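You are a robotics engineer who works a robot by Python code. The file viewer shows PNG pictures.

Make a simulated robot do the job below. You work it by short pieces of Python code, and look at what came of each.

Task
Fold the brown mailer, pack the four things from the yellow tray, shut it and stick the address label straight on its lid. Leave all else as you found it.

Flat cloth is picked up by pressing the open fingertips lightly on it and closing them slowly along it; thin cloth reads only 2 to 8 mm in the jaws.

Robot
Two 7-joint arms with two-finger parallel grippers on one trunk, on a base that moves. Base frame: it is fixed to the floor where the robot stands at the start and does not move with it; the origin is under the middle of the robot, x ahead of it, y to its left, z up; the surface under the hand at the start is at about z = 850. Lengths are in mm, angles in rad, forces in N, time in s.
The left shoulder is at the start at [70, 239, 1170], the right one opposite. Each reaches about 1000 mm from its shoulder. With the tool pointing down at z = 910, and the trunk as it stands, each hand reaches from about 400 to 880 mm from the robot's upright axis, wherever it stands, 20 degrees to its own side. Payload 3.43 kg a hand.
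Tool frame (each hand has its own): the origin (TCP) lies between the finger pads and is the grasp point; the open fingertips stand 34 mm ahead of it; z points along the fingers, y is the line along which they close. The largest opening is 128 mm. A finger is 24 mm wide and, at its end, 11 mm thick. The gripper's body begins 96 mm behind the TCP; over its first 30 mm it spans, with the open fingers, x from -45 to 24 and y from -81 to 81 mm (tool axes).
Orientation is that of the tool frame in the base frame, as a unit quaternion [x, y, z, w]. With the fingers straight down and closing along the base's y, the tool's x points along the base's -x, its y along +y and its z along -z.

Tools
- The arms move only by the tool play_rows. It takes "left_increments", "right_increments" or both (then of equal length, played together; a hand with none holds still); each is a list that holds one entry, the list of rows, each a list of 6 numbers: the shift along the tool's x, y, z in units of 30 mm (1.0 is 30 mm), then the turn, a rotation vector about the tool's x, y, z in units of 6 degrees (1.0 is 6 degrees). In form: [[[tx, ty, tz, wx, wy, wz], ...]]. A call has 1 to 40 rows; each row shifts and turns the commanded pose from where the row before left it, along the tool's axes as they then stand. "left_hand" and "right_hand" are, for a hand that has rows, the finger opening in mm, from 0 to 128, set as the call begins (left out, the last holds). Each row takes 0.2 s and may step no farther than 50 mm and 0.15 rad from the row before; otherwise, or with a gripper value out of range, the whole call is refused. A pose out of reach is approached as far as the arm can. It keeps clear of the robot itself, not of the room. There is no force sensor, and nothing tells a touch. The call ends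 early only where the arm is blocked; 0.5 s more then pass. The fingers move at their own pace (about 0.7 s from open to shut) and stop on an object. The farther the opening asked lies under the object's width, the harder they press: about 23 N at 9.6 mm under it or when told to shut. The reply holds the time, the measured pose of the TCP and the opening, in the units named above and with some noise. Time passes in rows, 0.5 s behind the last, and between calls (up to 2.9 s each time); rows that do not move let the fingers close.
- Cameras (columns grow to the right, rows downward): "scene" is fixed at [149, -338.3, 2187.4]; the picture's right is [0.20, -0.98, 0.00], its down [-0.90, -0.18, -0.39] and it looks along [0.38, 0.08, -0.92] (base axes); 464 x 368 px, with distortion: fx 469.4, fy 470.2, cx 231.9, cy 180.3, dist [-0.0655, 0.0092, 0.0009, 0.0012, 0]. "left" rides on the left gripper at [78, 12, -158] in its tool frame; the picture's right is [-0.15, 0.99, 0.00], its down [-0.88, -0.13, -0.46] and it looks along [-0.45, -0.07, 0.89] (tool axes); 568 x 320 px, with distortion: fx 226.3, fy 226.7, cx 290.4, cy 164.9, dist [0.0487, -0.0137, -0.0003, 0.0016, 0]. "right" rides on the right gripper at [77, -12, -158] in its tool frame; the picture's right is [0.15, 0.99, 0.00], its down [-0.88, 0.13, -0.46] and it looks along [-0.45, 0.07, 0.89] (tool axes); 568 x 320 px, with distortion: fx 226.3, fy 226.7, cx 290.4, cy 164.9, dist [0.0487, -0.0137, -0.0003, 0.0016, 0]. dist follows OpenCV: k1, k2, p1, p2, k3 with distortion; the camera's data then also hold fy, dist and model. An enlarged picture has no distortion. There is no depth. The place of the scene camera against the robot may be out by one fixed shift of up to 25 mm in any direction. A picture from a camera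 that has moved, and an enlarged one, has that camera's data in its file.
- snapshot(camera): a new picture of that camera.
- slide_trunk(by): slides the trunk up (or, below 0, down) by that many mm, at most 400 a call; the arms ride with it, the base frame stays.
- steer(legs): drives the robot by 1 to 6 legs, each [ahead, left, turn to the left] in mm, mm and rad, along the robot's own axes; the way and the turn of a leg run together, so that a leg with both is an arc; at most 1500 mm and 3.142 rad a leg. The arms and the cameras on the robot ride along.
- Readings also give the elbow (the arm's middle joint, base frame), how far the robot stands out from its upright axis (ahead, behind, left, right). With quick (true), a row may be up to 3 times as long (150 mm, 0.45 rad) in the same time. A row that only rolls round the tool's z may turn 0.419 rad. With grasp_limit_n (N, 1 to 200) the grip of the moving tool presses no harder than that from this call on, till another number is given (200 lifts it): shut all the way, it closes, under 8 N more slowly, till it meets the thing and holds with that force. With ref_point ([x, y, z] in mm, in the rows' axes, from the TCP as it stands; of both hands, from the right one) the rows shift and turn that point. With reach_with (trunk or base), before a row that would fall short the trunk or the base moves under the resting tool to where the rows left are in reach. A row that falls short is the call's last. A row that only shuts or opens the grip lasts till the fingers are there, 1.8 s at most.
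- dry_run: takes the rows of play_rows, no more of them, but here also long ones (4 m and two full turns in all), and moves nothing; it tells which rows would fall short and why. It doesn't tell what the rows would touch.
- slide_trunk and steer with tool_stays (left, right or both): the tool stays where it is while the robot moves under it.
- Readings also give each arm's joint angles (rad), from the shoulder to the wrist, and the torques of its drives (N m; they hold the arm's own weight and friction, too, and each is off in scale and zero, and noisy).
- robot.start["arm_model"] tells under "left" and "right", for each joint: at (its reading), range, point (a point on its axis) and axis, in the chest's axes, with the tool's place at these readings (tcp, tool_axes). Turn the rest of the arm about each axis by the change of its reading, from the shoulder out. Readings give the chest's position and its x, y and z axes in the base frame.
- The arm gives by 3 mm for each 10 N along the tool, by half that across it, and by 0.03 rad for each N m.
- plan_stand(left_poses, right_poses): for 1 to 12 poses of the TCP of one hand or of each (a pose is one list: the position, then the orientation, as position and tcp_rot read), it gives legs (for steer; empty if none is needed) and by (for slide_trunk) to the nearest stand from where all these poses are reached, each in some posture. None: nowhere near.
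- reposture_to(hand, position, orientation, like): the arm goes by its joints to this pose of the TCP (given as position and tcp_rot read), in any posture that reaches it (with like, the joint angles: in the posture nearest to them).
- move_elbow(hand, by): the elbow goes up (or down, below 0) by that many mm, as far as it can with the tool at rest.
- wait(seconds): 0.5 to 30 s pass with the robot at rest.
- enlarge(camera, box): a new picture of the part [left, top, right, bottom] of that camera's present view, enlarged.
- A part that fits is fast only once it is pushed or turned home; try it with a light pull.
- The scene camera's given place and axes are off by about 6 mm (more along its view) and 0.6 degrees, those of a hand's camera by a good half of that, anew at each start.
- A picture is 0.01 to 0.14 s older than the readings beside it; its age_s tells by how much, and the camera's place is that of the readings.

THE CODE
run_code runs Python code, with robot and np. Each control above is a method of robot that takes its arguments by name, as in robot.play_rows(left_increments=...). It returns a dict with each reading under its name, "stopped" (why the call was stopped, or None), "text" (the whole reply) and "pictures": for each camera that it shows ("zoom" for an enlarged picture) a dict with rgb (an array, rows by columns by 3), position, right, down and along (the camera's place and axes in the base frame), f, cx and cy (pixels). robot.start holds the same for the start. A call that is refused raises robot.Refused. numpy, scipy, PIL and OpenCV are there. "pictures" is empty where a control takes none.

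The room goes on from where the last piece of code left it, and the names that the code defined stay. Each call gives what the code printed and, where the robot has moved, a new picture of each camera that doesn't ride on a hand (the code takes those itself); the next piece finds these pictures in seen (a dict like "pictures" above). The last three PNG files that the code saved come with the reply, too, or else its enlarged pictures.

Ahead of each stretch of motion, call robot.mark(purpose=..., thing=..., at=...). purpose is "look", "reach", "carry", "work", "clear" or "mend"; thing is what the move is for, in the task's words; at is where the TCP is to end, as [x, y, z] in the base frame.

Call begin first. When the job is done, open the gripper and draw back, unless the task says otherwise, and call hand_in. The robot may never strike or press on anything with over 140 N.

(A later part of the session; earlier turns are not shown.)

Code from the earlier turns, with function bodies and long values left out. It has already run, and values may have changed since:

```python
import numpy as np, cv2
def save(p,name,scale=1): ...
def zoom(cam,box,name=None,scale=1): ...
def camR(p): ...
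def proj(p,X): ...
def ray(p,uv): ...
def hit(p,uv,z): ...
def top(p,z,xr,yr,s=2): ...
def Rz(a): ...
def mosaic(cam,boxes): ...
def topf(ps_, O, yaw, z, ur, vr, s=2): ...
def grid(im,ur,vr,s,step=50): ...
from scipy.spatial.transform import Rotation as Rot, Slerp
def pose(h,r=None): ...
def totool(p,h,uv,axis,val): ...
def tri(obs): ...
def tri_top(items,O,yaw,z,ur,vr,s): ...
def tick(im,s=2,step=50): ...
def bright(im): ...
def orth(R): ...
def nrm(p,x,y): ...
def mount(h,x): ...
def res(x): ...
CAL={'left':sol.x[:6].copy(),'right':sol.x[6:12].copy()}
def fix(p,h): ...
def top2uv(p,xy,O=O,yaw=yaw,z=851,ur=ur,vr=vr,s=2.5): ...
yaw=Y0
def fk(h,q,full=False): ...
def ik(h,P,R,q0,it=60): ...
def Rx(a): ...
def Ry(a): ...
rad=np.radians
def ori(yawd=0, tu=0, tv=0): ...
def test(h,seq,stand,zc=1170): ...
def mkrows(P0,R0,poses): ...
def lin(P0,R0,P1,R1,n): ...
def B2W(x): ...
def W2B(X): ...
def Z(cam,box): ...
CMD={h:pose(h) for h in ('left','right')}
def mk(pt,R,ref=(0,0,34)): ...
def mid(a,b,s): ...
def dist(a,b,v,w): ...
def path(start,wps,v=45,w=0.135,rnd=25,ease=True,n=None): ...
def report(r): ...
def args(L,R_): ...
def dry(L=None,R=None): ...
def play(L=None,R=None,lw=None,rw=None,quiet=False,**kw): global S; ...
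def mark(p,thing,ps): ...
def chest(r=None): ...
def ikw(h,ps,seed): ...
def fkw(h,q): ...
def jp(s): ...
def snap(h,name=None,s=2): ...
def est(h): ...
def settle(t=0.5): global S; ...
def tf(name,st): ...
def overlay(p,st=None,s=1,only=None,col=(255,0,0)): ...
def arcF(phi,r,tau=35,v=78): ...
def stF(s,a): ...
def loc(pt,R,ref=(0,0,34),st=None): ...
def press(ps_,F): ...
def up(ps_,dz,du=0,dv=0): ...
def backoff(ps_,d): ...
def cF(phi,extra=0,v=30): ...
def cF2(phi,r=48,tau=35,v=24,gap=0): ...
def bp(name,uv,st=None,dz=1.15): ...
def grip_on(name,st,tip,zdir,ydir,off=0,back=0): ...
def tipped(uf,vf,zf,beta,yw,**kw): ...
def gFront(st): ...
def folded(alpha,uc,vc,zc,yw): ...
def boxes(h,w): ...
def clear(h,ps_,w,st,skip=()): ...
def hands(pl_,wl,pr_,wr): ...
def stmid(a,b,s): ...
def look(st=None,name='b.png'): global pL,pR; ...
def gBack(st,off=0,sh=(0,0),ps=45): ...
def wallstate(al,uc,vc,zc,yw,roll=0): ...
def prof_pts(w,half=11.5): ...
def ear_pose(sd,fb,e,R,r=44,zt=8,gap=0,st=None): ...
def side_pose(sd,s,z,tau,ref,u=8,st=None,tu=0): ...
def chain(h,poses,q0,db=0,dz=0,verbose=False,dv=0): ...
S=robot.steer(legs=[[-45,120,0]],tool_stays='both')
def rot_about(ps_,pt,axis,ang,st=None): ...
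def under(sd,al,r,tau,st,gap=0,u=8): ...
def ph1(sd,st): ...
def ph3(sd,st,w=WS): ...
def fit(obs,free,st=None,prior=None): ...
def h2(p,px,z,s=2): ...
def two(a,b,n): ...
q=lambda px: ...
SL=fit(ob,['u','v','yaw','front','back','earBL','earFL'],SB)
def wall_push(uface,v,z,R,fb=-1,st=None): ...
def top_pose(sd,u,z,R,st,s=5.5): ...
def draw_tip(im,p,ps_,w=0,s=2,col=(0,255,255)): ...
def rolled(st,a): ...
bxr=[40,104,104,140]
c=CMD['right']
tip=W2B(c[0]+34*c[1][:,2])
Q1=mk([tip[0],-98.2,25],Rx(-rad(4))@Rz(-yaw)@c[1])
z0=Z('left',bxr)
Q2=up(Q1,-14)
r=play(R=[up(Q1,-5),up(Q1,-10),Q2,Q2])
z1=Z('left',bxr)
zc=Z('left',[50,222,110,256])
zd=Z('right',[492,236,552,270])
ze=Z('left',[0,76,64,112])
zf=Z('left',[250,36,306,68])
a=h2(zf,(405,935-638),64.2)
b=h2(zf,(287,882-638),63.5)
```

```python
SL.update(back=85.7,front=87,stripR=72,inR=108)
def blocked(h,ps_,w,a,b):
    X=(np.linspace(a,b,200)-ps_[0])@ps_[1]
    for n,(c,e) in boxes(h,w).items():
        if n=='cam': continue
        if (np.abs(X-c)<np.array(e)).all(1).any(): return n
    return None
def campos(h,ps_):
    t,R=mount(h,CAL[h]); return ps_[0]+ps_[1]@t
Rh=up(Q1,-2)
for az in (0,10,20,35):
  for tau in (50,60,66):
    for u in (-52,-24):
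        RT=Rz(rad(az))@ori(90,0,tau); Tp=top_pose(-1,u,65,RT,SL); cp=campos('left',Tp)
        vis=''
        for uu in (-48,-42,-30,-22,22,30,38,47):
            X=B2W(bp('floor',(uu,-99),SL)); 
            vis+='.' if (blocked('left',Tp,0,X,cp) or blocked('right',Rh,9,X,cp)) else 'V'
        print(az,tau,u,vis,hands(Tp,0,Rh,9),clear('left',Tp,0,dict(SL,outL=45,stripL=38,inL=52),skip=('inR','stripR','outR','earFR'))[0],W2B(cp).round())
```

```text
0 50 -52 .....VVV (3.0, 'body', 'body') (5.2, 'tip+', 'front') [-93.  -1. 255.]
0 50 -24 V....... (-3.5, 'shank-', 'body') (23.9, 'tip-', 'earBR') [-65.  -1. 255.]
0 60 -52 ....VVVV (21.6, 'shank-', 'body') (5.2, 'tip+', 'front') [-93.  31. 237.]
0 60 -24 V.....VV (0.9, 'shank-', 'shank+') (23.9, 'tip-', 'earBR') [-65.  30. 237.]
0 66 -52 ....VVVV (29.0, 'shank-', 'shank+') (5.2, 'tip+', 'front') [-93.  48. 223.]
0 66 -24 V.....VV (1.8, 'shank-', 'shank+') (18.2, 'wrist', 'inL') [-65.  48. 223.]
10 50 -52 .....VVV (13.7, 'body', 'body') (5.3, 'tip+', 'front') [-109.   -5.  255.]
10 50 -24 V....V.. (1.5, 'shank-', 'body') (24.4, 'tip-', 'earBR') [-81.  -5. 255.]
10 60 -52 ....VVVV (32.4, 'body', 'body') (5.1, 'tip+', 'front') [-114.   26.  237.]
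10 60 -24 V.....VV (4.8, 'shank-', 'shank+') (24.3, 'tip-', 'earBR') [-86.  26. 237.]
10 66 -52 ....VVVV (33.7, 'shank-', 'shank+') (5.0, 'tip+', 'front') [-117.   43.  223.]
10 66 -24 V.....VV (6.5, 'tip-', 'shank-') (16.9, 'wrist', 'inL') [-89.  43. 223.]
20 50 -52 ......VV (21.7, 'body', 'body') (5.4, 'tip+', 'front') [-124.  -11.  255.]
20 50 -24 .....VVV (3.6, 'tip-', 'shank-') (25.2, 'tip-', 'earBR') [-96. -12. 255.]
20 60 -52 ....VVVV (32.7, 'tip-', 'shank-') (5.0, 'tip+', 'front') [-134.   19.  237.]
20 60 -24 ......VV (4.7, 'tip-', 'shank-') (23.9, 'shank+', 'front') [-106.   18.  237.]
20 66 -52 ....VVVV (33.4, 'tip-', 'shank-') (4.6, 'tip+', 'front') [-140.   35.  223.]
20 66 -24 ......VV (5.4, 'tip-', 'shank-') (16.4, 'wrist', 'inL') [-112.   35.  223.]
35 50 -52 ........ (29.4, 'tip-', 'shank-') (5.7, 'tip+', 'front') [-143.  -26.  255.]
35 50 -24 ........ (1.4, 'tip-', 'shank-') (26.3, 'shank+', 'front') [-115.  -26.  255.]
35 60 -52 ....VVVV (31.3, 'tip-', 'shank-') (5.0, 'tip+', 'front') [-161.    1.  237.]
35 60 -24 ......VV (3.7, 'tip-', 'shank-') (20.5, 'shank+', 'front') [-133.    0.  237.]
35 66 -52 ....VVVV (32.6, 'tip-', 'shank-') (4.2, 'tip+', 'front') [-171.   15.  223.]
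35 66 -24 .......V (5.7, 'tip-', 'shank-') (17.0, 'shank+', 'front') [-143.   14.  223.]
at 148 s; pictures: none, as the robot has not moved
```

```python
RT=Rz(rad(20))@ori(90,0,57)
U1=side_pose(1,6,118,6,(0,0,34),0,SL)
SO=dict(SL,outL=45,stripL=38,inL=52)
U2=loc([-35,60,128],Rz(rad(8))@ori(45,0,35),st=SL); U3=top_pose(-1,-47,98,RT,SL,s=45); T1=top_pose(-1,-47,73,RT,SL)
La=path(CMD['left'],[(U1,30)])
Lb=path(U1,[(U2,45),(U3,45),(T1,20)],rnd=25,w=0.14)
Q3=up(Q2,10)
print(len(La),len(Lb),min(hands(p,50,Q3,9) for p in La+Lb[:4]),min(hands(p,0,Q3,9) for p in Lb),[clear('left',p,0,SO)[0] for p in Lb])
print(chain('left',La+Lb,S['left_joint angles']))
if dry(L=La+Lb):
    mark('clear','left side wall of the mailer',U1)
    play(L=La,R=[up(Q2,5)]+[Q3]*(len(La)-1),lw=50)
    look(SO,'s1.png')
```

```text
5 18 (65.0, 'body', 'body') (20.4, 'shank-', 'body') [(20.7, 'tip+', 'inL'), (20.5, 'tip+', 'inL'), (22.0, 'tip+', 'inL'), (24.5, 'tip+', 'inL'), (25.8, 'tip+', 'inL'), (29.5, 'tip+', 'inL'), (35.4, 'tip+', 'inL'), (42.9, 'tip+', 'inL'), (50.7, 'shank+', 'inL'), (53.9, 'tip+', 'front'), (49.5, 'tip+', 'front'), (46.5, 'tip+', 'front'), (41.9, 'tip+', 'front'), (38.6, 'tip+', 'front'), (33.8, 'tip+', 'front'), (24.6, 'tip+', 'front'), (9.4, 'tip+', 'inR'), (4.6, 'tip+', 'inR')]
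(0.0, 0.36, 143, 442, array([ 1.11832301,  0.26094944, -1.34364153,  2.08339944, -2.40257924,
        0.98383574,  0.56846857]))
dry: every row is in reach
left tip [-24.1 111.2 118.5] meas-cmd [1.  0.3 0.5] [-0.    -0.006  0.003] w 50.1 q [1.63, 0.328, -1.459, 1.796, -1.485, 1.581, -1.677] tq [27.97, -0.23, 9.67, -2.4, -0.25, -0.19, 0.13] elbow [-98. 470. 348.]
right tip [-21.6 -94.2  23.4] meas-cmd [-2.4  2.8  2.5] [ 0.033 -0.001 -0.001] w 9.3 q [1.543, 0.761, -1.6, 1.97, -1.627, 1.567, -1.92] tq [19.27, 1.26, 9.92, 0.9, -0.36, 1.3, -0.15] elbow [-173. -387.  308.]
t 150.6 stopped None chest z 1169.8
at 151 s; pictures: scene, s1.png
```

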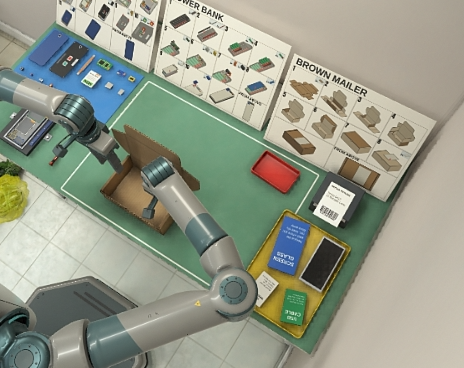

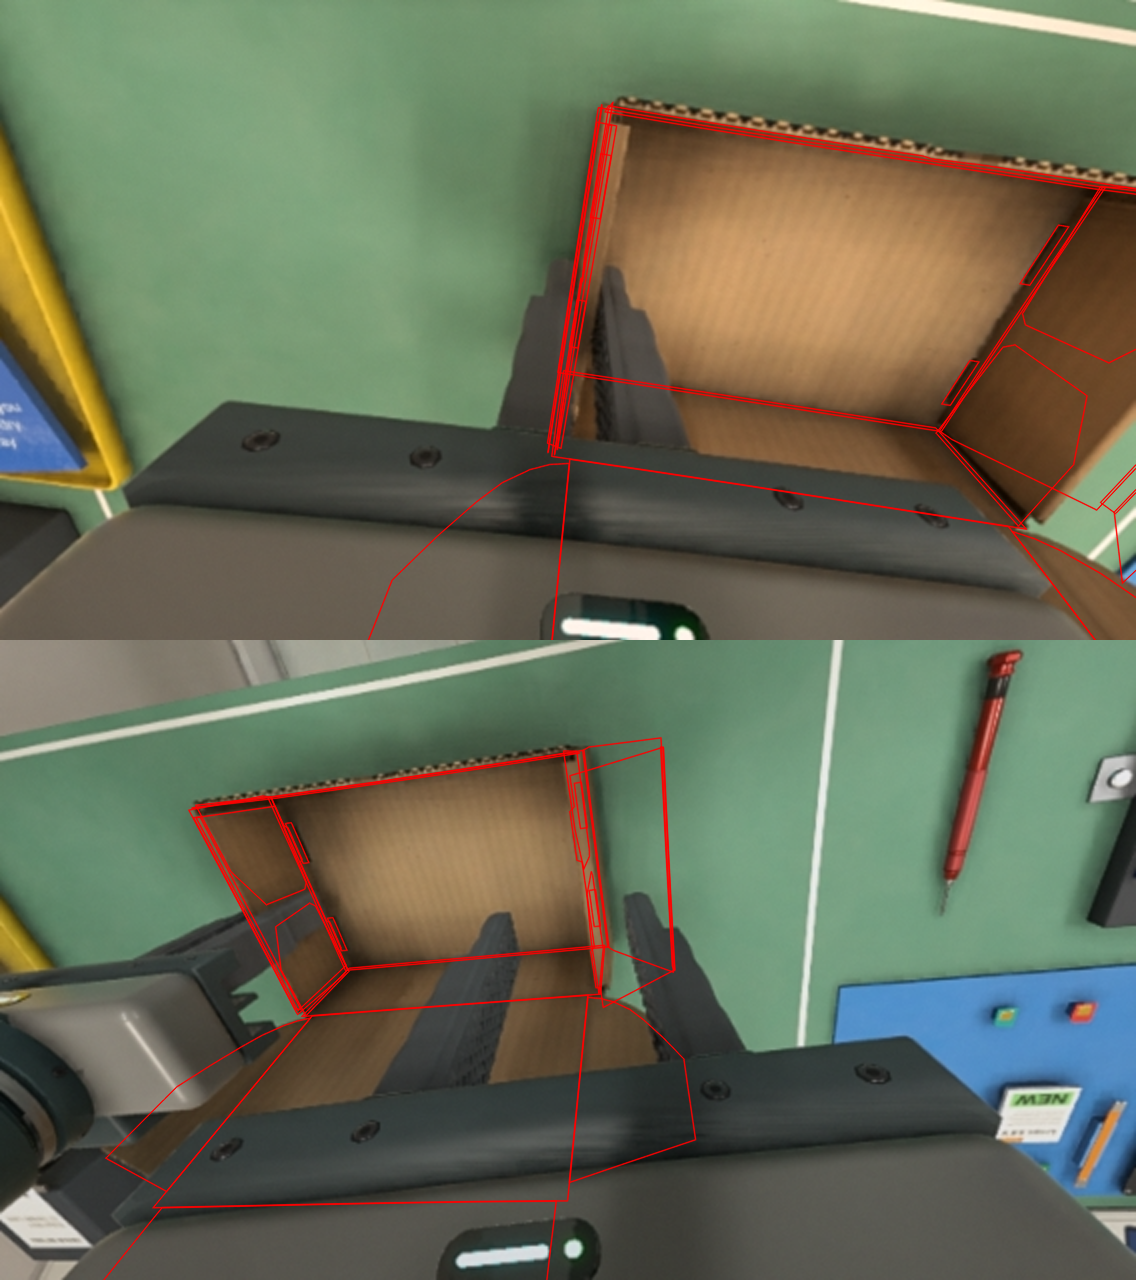

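```python
za=Z('right',[490,108,558,146]); zb=Z('right',[450,172,518,210]); two(za,zb,'t2.png')
zc=Z('left',[262,46,318,78]); zd=Z('left',[130,86,186,118]); two(zc,zd,'t3.png')
```

```text
at 151 s; pictures: t2.png, t3.png
```

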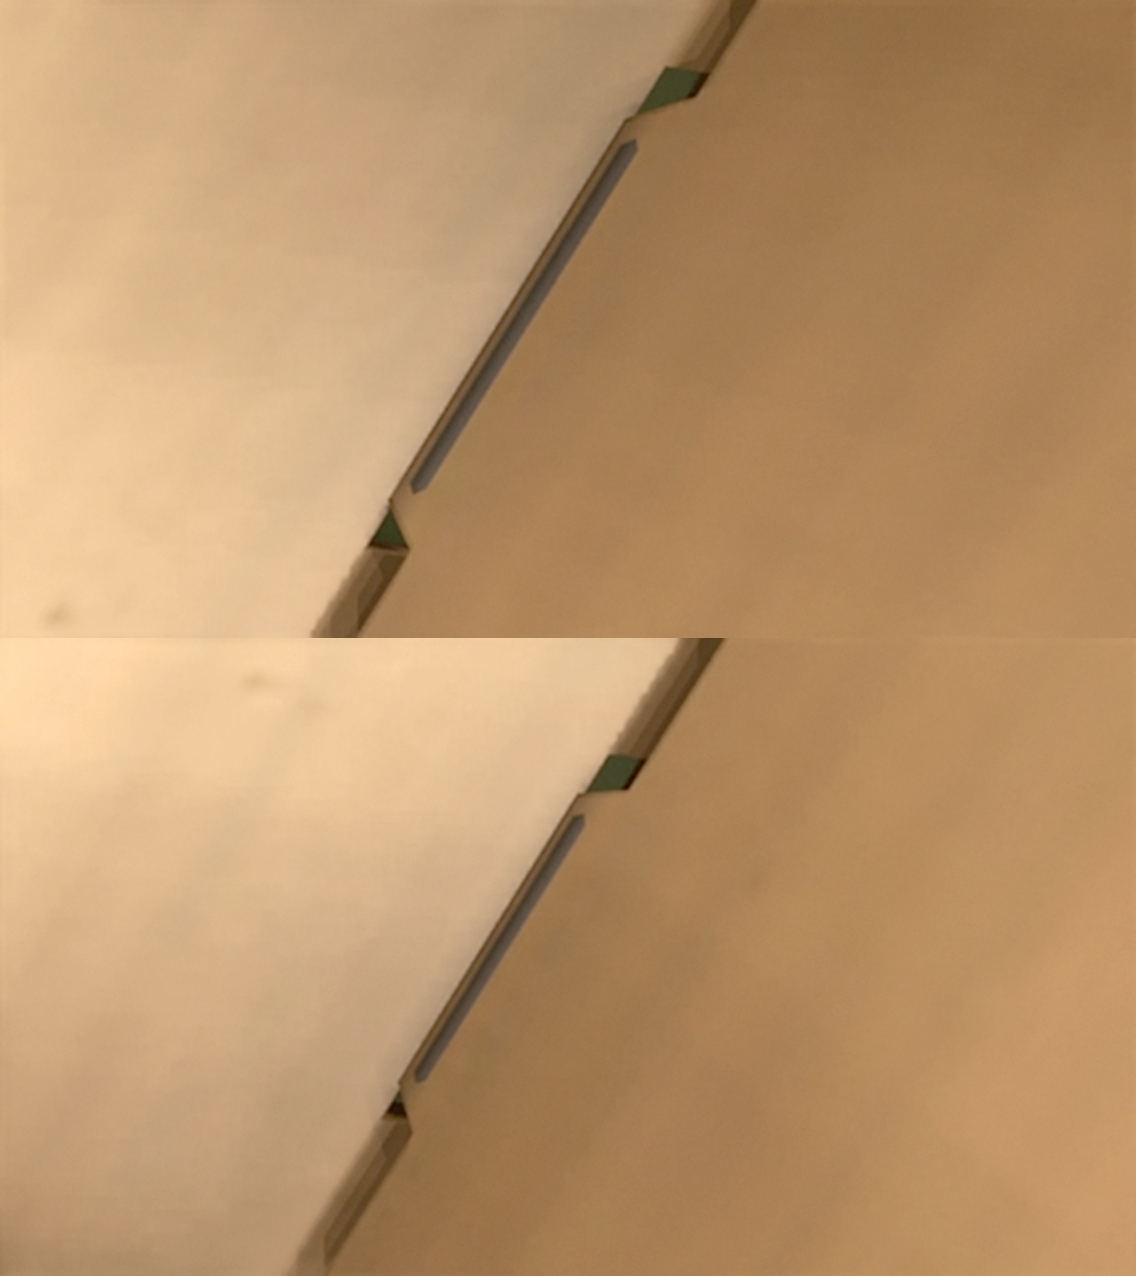

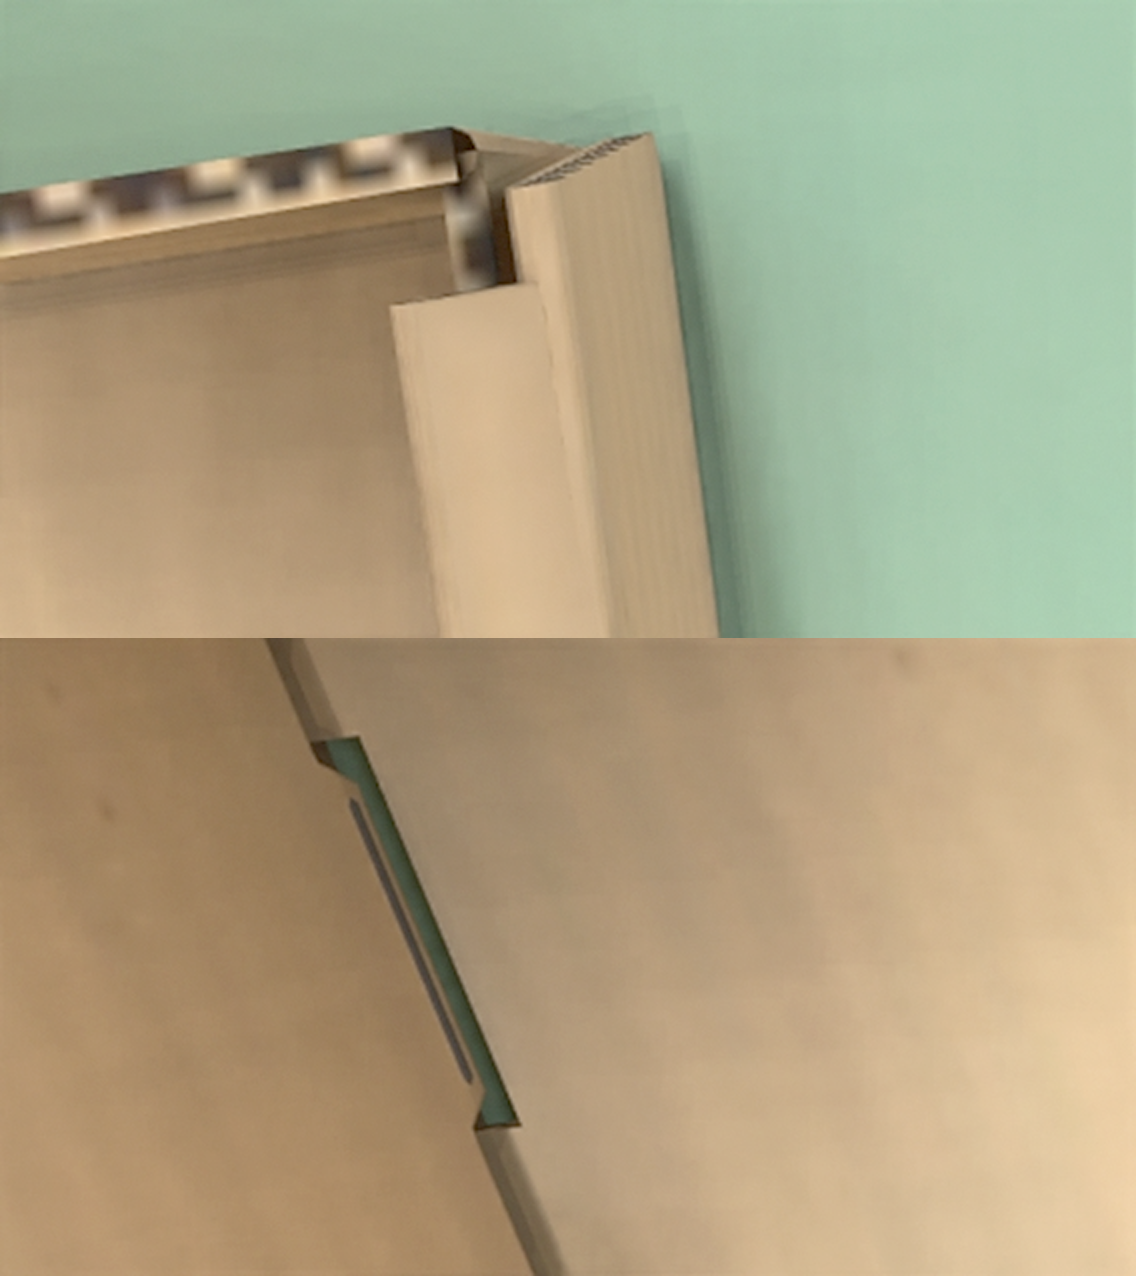

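```python
P,R_=zc['tool']; off=Rz(-yaw)@(P-CMD['left'][0]); print('pic-cmd',off.round(1),(Rz(-yaw)@Rot.from_matrix(R_@CMD['left'][1].T).as_rotvec()).round(3))
for n,px,z_ in (('inner edge',(390,306),66.3),('outer top',(553,183),64.2),('outer bottom',(652,133),1.2),('strip outer start',(540,283),65.3)): print(n,h2(zc,px,z_).round(1))
ze=Z('left',[280,150,336,182]); save(ze,'t2.png',2)
print(W2B(zc['position']))
```

```text
pic-cmd [0.5 1.5 0.7] [ 0.    -0.006  0.003]
inner edge [-89.1 113.   66.3]
outer top [-93.2 121.4  64.2]
outer bottom [-92.8 120.9   1.2]
strip outer start [-89.  120.3  65.3]
[-101.64324315  147.9848732   308.57847511]
at 151 s; pictures: t2.png
```

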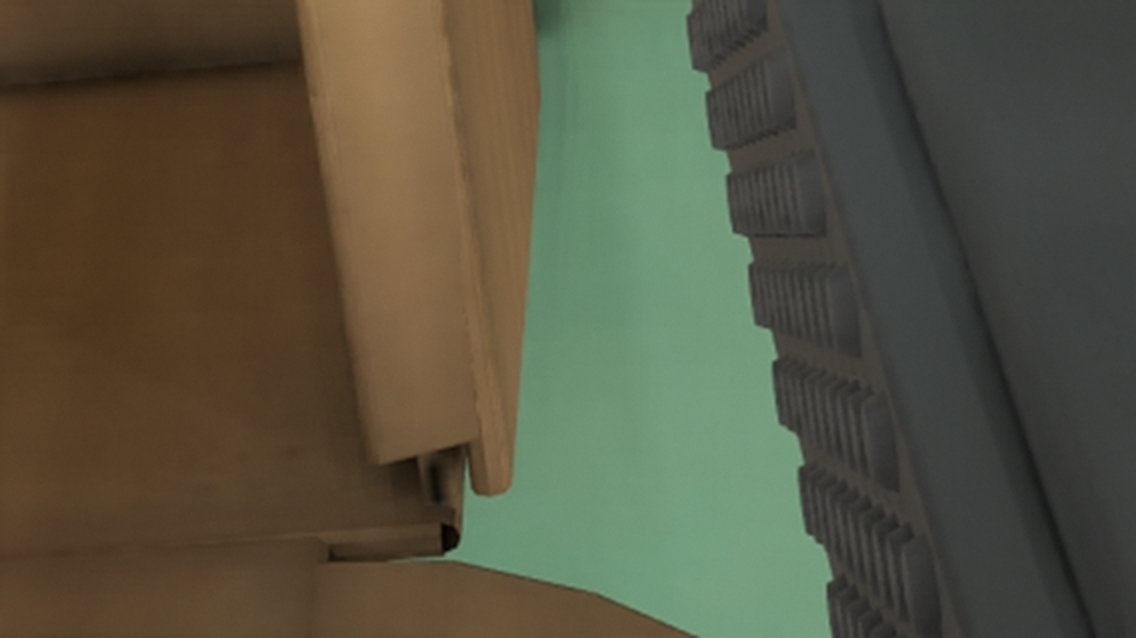

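```python
b=h2(ze,(378,463),66.3); a=h2(zc,(390,306),66.3); print(a.round(1),b.round(1))
vin=(a[1]+b[1])/2-1.0   # inner face of the top, in the left hand's command frame
print('inner face',vin)
RV=Rz(rad(SL['yaw']))@ori(0,0,6)
def lp(z): return mk([-26,vin+1.2,z],RV,(0,5.0,34.2))
K1=lp(73)
mark('work','left side wall of the mailer: press its top down',lp(65))
play(L=path(CMD['left'],[(K1,16)]),lw=0)
za=Z('right',[490,108,558,146]); zb=Z('left',[250,85,340,135]); two(za,zb,'t2.png') if za['rgb'].shape[1]==zb['rgb'].shape[1] else None
```

```text
[-89.1 113.   66.3] [ 37.7 112.6  66.3]
inner face 111.79294793047728
left tip [-26.5 108.6  74.5] meas-cmd [-0.6  0.5  0.8] [ 0.001 -0.003  0.003] w 0.0 q [1.583, 0.325, -1.515, 1.806, -1.543, 1.522, -1.67] tq [28.16, -0.65, 9.51, -1.52, -0.17, -0.12, 0.33] elbow [-95. 468. 324.]
right tip [-21.7 -94.3  23.4] meas-cmd [-2.5  2.8  2.5] [ 0.033 -0.001 -0.001] w 9.3 q [1.546, 0.761, -1.599, 1.97, -1.623, 1.569, -1.918] tq [19.88, 0.31, 9.01, 0.48, -0.73, 1.54, -0.06] elbow [-175. -388.  309.]
t 151.7 stopped None chest z 1167.6
at 152 s; pictures: scene, t2.png
```

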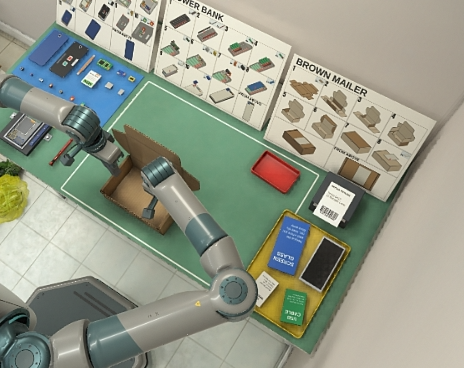

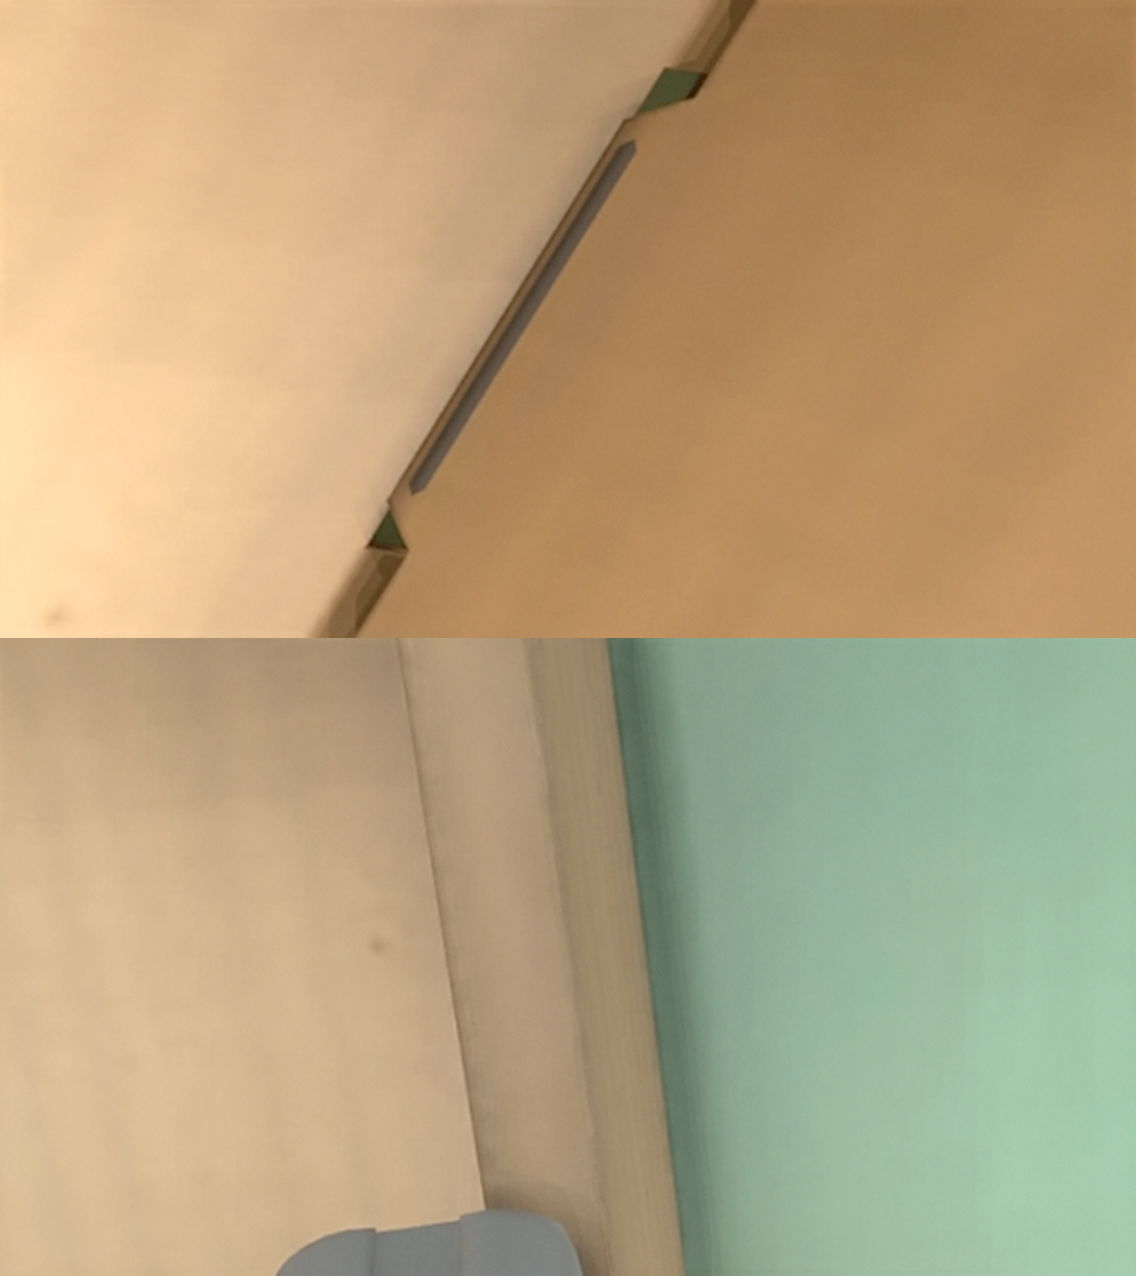

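```python
def lp(z): return mk([-26,vin-0.1,z],RV,(0,5.0,34.2))
K2=press(lp(66),30)
r=play(L=path(CMD['left'],[(lp(68),5),(K2,3.5)],rnd=0)+[K2])
z1=Z('right',[490,108,558,146]); two(za,z1,'t2.png'); print(r['text'][:60],'...',r['text'][-120:])
```

```text
left tip [-27.3 107.2  64.5] meas-cmd [-1.4  1.   6.7] [-0.    -0.004  0.003] w 0.0 q [1.569, 0.321, -1.52, 1.803, -1.557, 1.515, -1.672] tq [19.63, -1.89, 3.17, -1.99, -0.05, -0.16, 0.24] elbow [-95. 466. 320.]
right tip [-21.9 -94.3  23.4] meas-cmd [-2.8  2.8  2.5] [ 0.032 -0.003 -0.003] w 9.3 q [1.545, 0.761, -1.599, 1.967, -1.623, 1.569, -1.922] tq [19.87, 1.13, 9.46, 1.71, -0.42, 1.36, -0.03] elbow [-175. -388.  309.]
t 153.2 stopped None chest z 1168.0
time_s: 153.2
left_position: [634.5, 118.4, 948.8]
left_tcp_ ... ition: [126.2, 327.4, 1168.0]
chest axes: [[0.9332, -0.3594, -0.0028], [0.3594, 0.9332, 0.0006], [0.0024, -0.0015, 1.0]]
at 153 s; pictures: scene, t2.png
```

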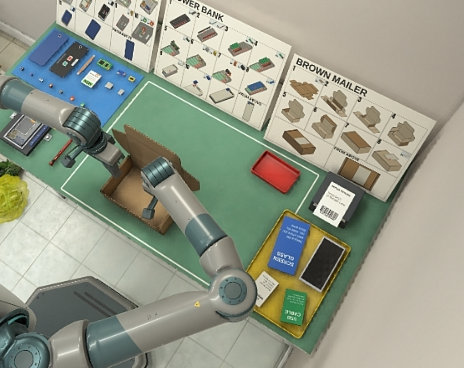

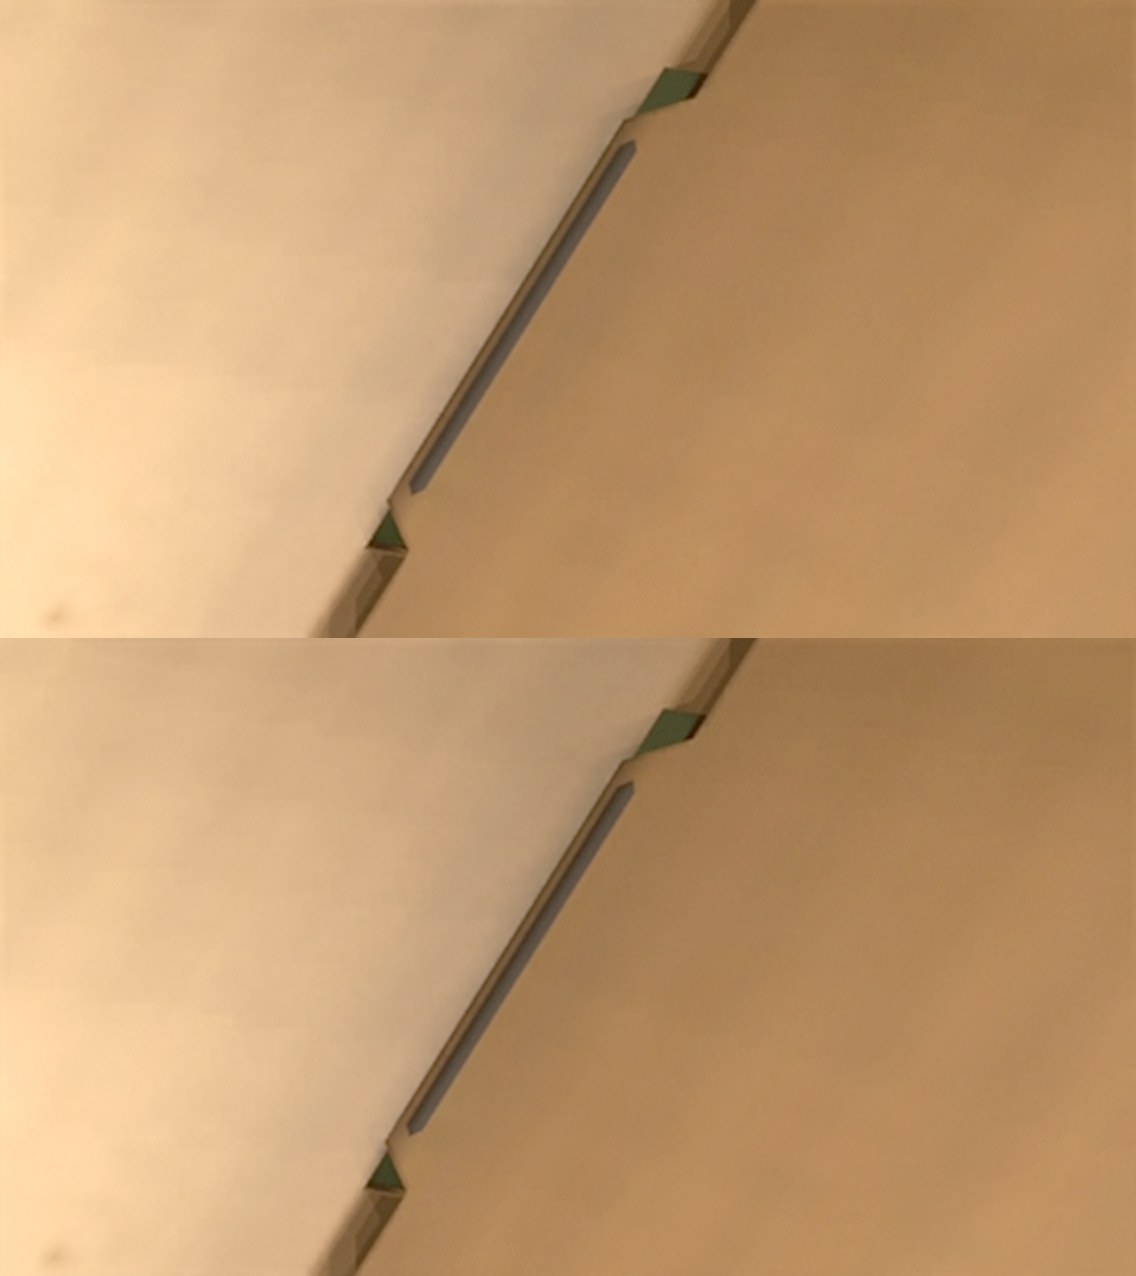

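```python
look(SL,'s1.png')
za=Z('right',[500,200,568,268]); save(za,'t2.png',3)
zb=Z('left',[250,95,340,145]); zc=Z('left',[256,46,312,78]); two(zb,zc,'t3.png')
```

```text
at 153 s; pictures: s1.png, t2.png, t3.png
```

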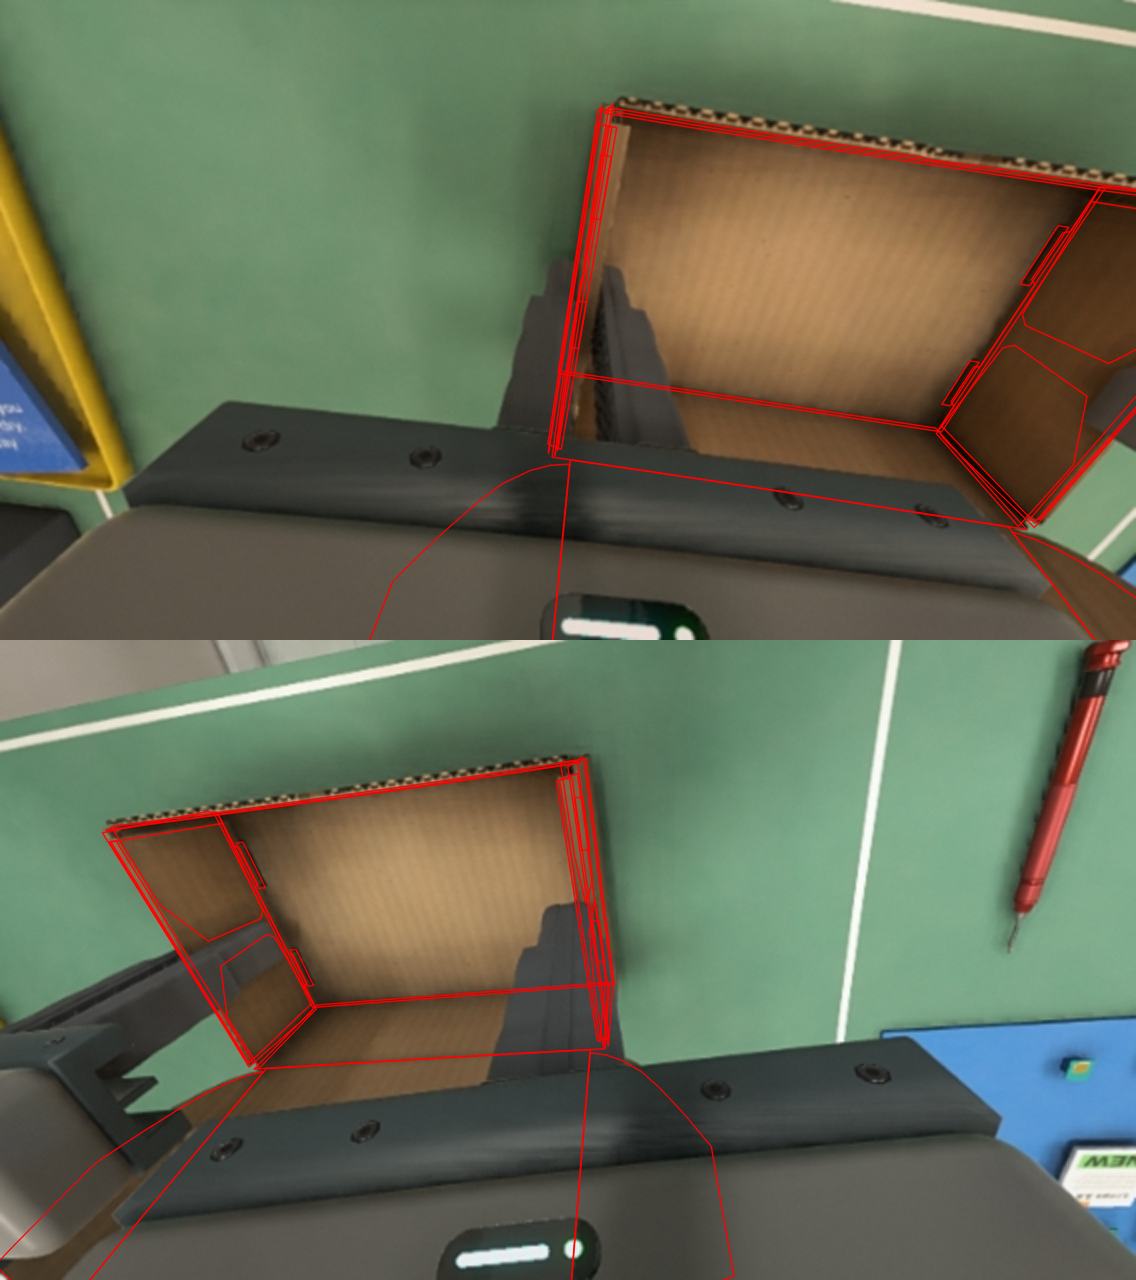

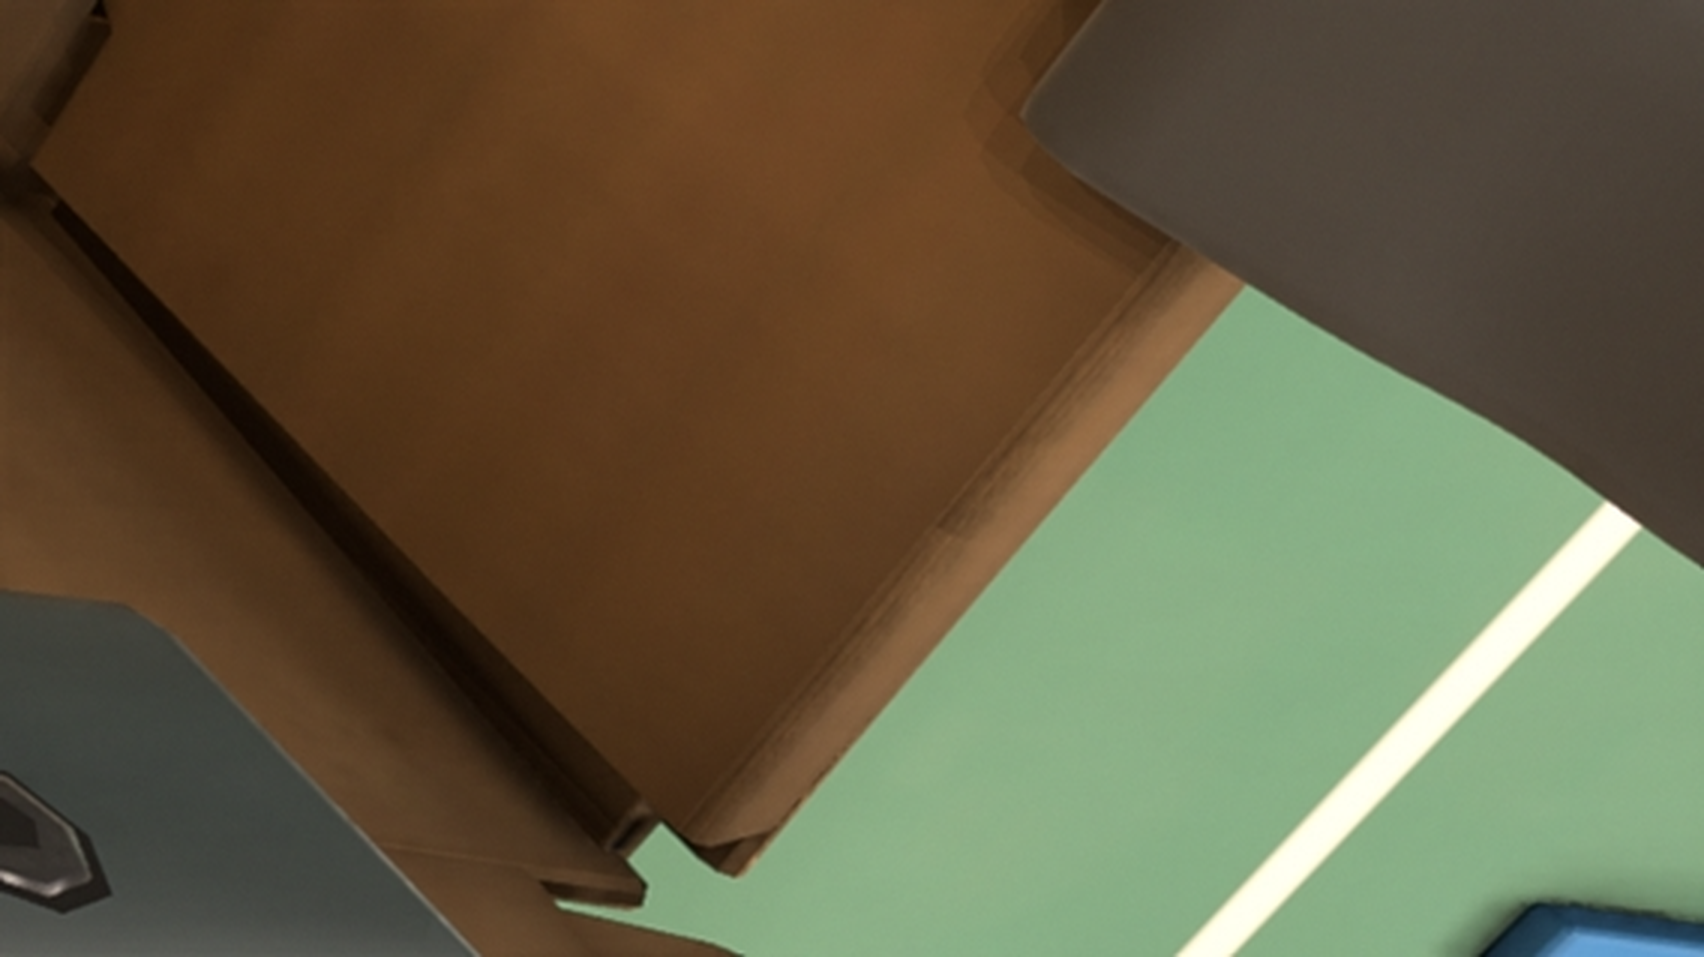

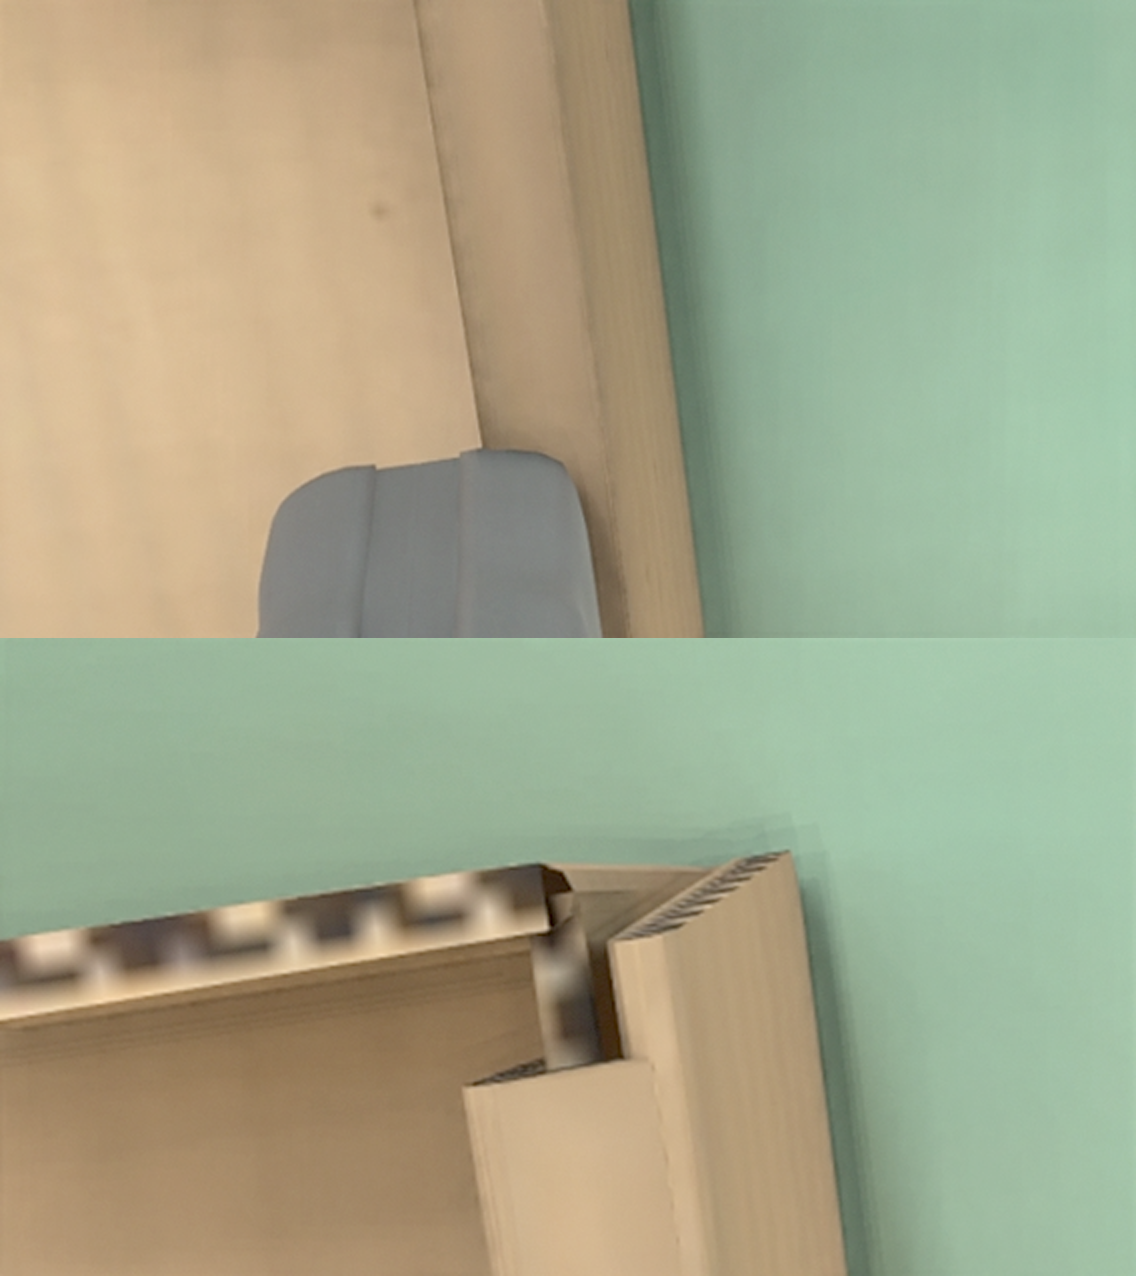

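```python
K3=press(lp(64),57)
r=play(L=path(CMD['left'],[(K3,3.5)],rnd=0)+[K3])
z2=Z('right',[490,108,558,146]); two(z1,z2,'t2.png'); print(r['text'][:60],'...',r['text'][-120:])
```

```text
left tip [-26.  107.1  64. ] meas-cmd [ 0.   1.3 16.3] [-0.001 -0.     0.001] w 0.0 q [1.564, 0.321, -1.52, 1.794, -1.555, 1.513, -1.681] tq [10.59, -1.66, -3.22, -2.64, -0.9, -0.05, 0.28] elbow [-93. 467. 318.]
right tip [-21.2 -95.1  23.4] meas-cmd [-2.1  2.   2.5] [ 0.032 -0.005 -0.003] w 9.3 q [1.543, 0.759, -1.6, 1.962, -1.625, 1.567, -1.923] tq [19.77, 1.15, 10.2, 1.45, 0.01, 1.35, -0.06] elbow [-175. -388.  308.]
t 154.5 stopped None chest z 1168.2
time_s: 154.5
left_position: [635.8, 117.8, 948.3]
left_tcp_ ... sition: [125.5, 327.6, 1168.2]
chest axes: [[0.9332, -0.3594, -0.0013], [0.3594, 0.9332, 0.0005], [0.001, -0.0009, 1.0]]
at 155 s; pictures: scene, t2.png
```

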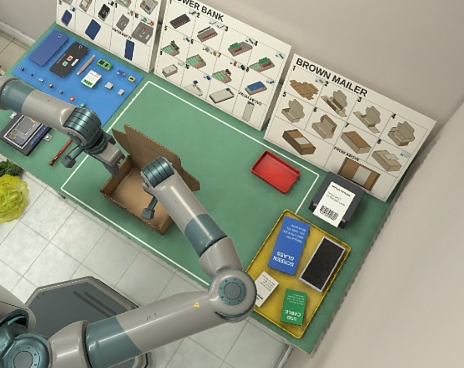

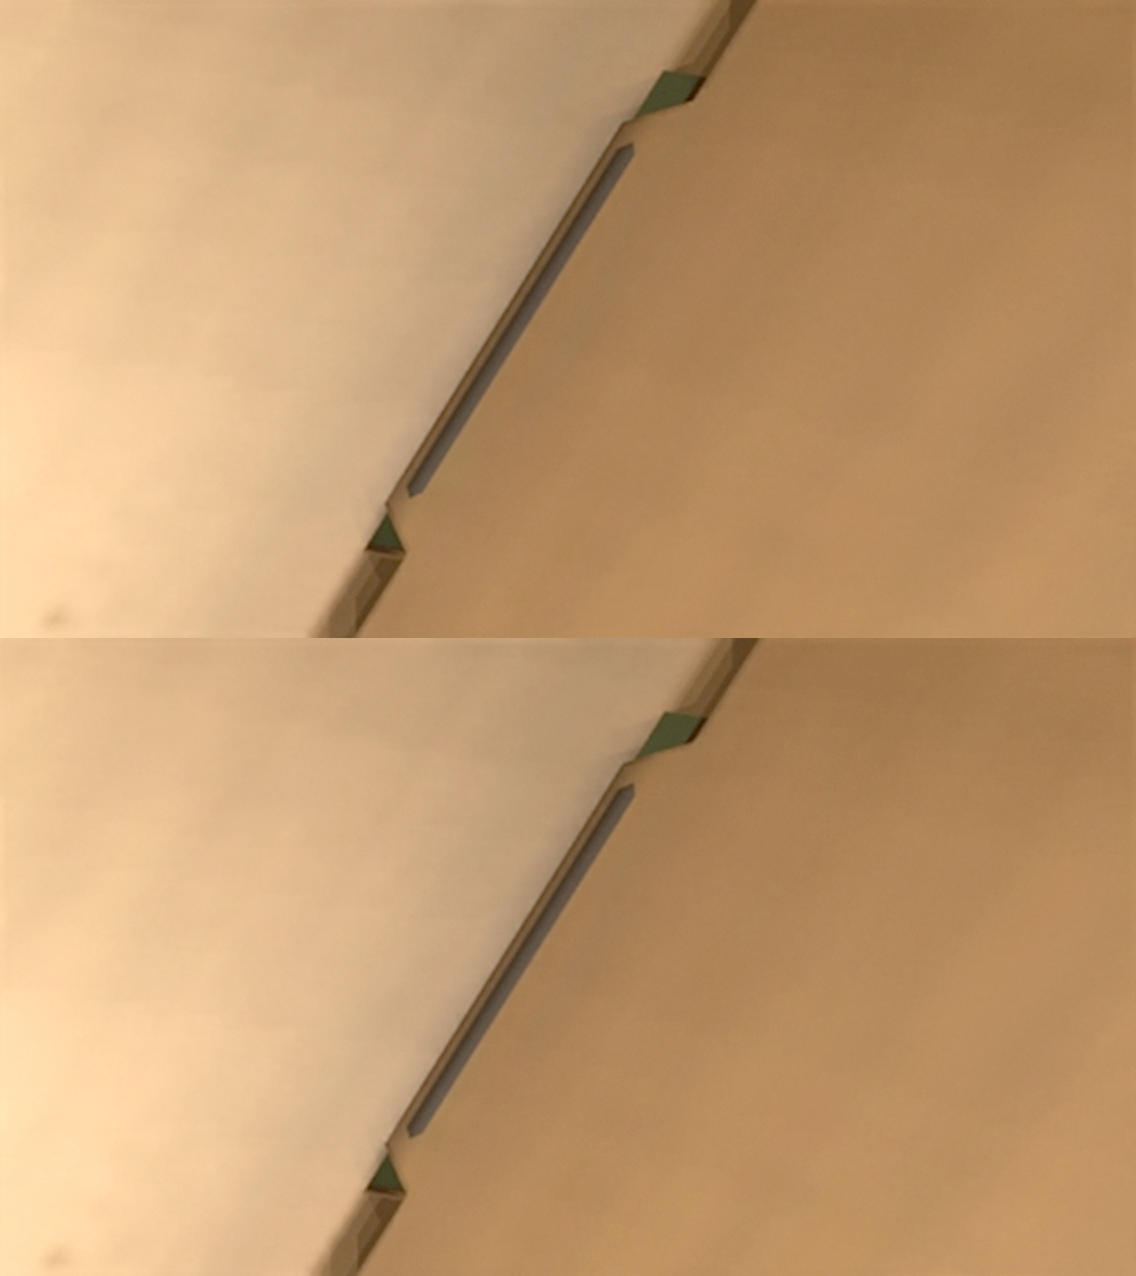

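```python
SL.update(v=11.3,u=-25.8,stripL=72,inL=106)
K4=press(lp(64),22)
RI=ori(0,0,-45)
I0=mk([-19,-95,92],ori(0,0,-4))
I1=loc([0,-25,88],ori(0,0,-32),st=SL); I2=loc([-4,55,42],RI,st=SL); I3=loc([-4,87,17],RI,st=SL)
Ra=path(CMD['right'],[(I0,28)]); Rb=path(I0,[(I1,45),(I2,40),(I3,20)],rnd=25,w=0.14)
print(len(Ra),len(Rb),[clear('right',p,0,SL)[0] for p in Rb],min(hands(lp(65),0,p,0) for p in Rb))
print(chain('right',Ra+Rb,S['right_joint angles']))
if dry(R=Ra+Rb):
    mark('clear','right side wall of the mailer',I0)
    play(R=Ra,L=[mid(K3,K4,.5)]+[K4]*(len(Ra)-1),rw=40)
    look(SL,'s1.png')
    za=Z('left',[104,98,160,130]); save(za,'t2.png',2)
```

```text
4 9 [(23.0, 'tip-', 'inR'), (25.4, 'tip-', 'inR'), (41.6, 'body', 'flapR'), (38.0, 'body', 'flapR'), (35.6, 'body', 'flapR'), (30.9, 'body', 'inR'), (23.8, 'tip-', 'floor'), (10.9, 'tip+', 'inL'), (4.3, 'tip+', 'inL')] (15.5, 'tip-', 'shank+')
(0.0, 0.43, 208, -430, array([ 1.24173437,  0.76026824, -1.43277769,  1.93168833, -1.44863676,
        0.86195361, -2.11199934]))
dry: every row is in reach
left tip [-26.9 106.9  66. ] meas-cmd [-0.9  0.5  7.8] [-0.001 -0.     0.001] w 0.0 q [1.566, 0.321, -1.52, 1.799, -1.557, 1.515, -1.676] tq [20.79, -0.31, 4.2, -2.38, -0.76, -0.23, 0.23] elbow [-96. 468. 319.]
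right tip [-20.4 -92.8  91. ] meas-cmd [-1.5  2.  -1. ] [ 0.004 -0.002 -0.003] w 40.3 q [1.613, 0.815, -1.51, 1.963, -1.485, 1.576, -1.983] tq [21.27, -0.43, 13.39, -0.34, -0.26, 0.11, 0.09] elbow [-192. -406.  336.]
t 156.4 stopped None chest z 1169.7
at 156 s; pictures: scene, s1.png, t2.png
```

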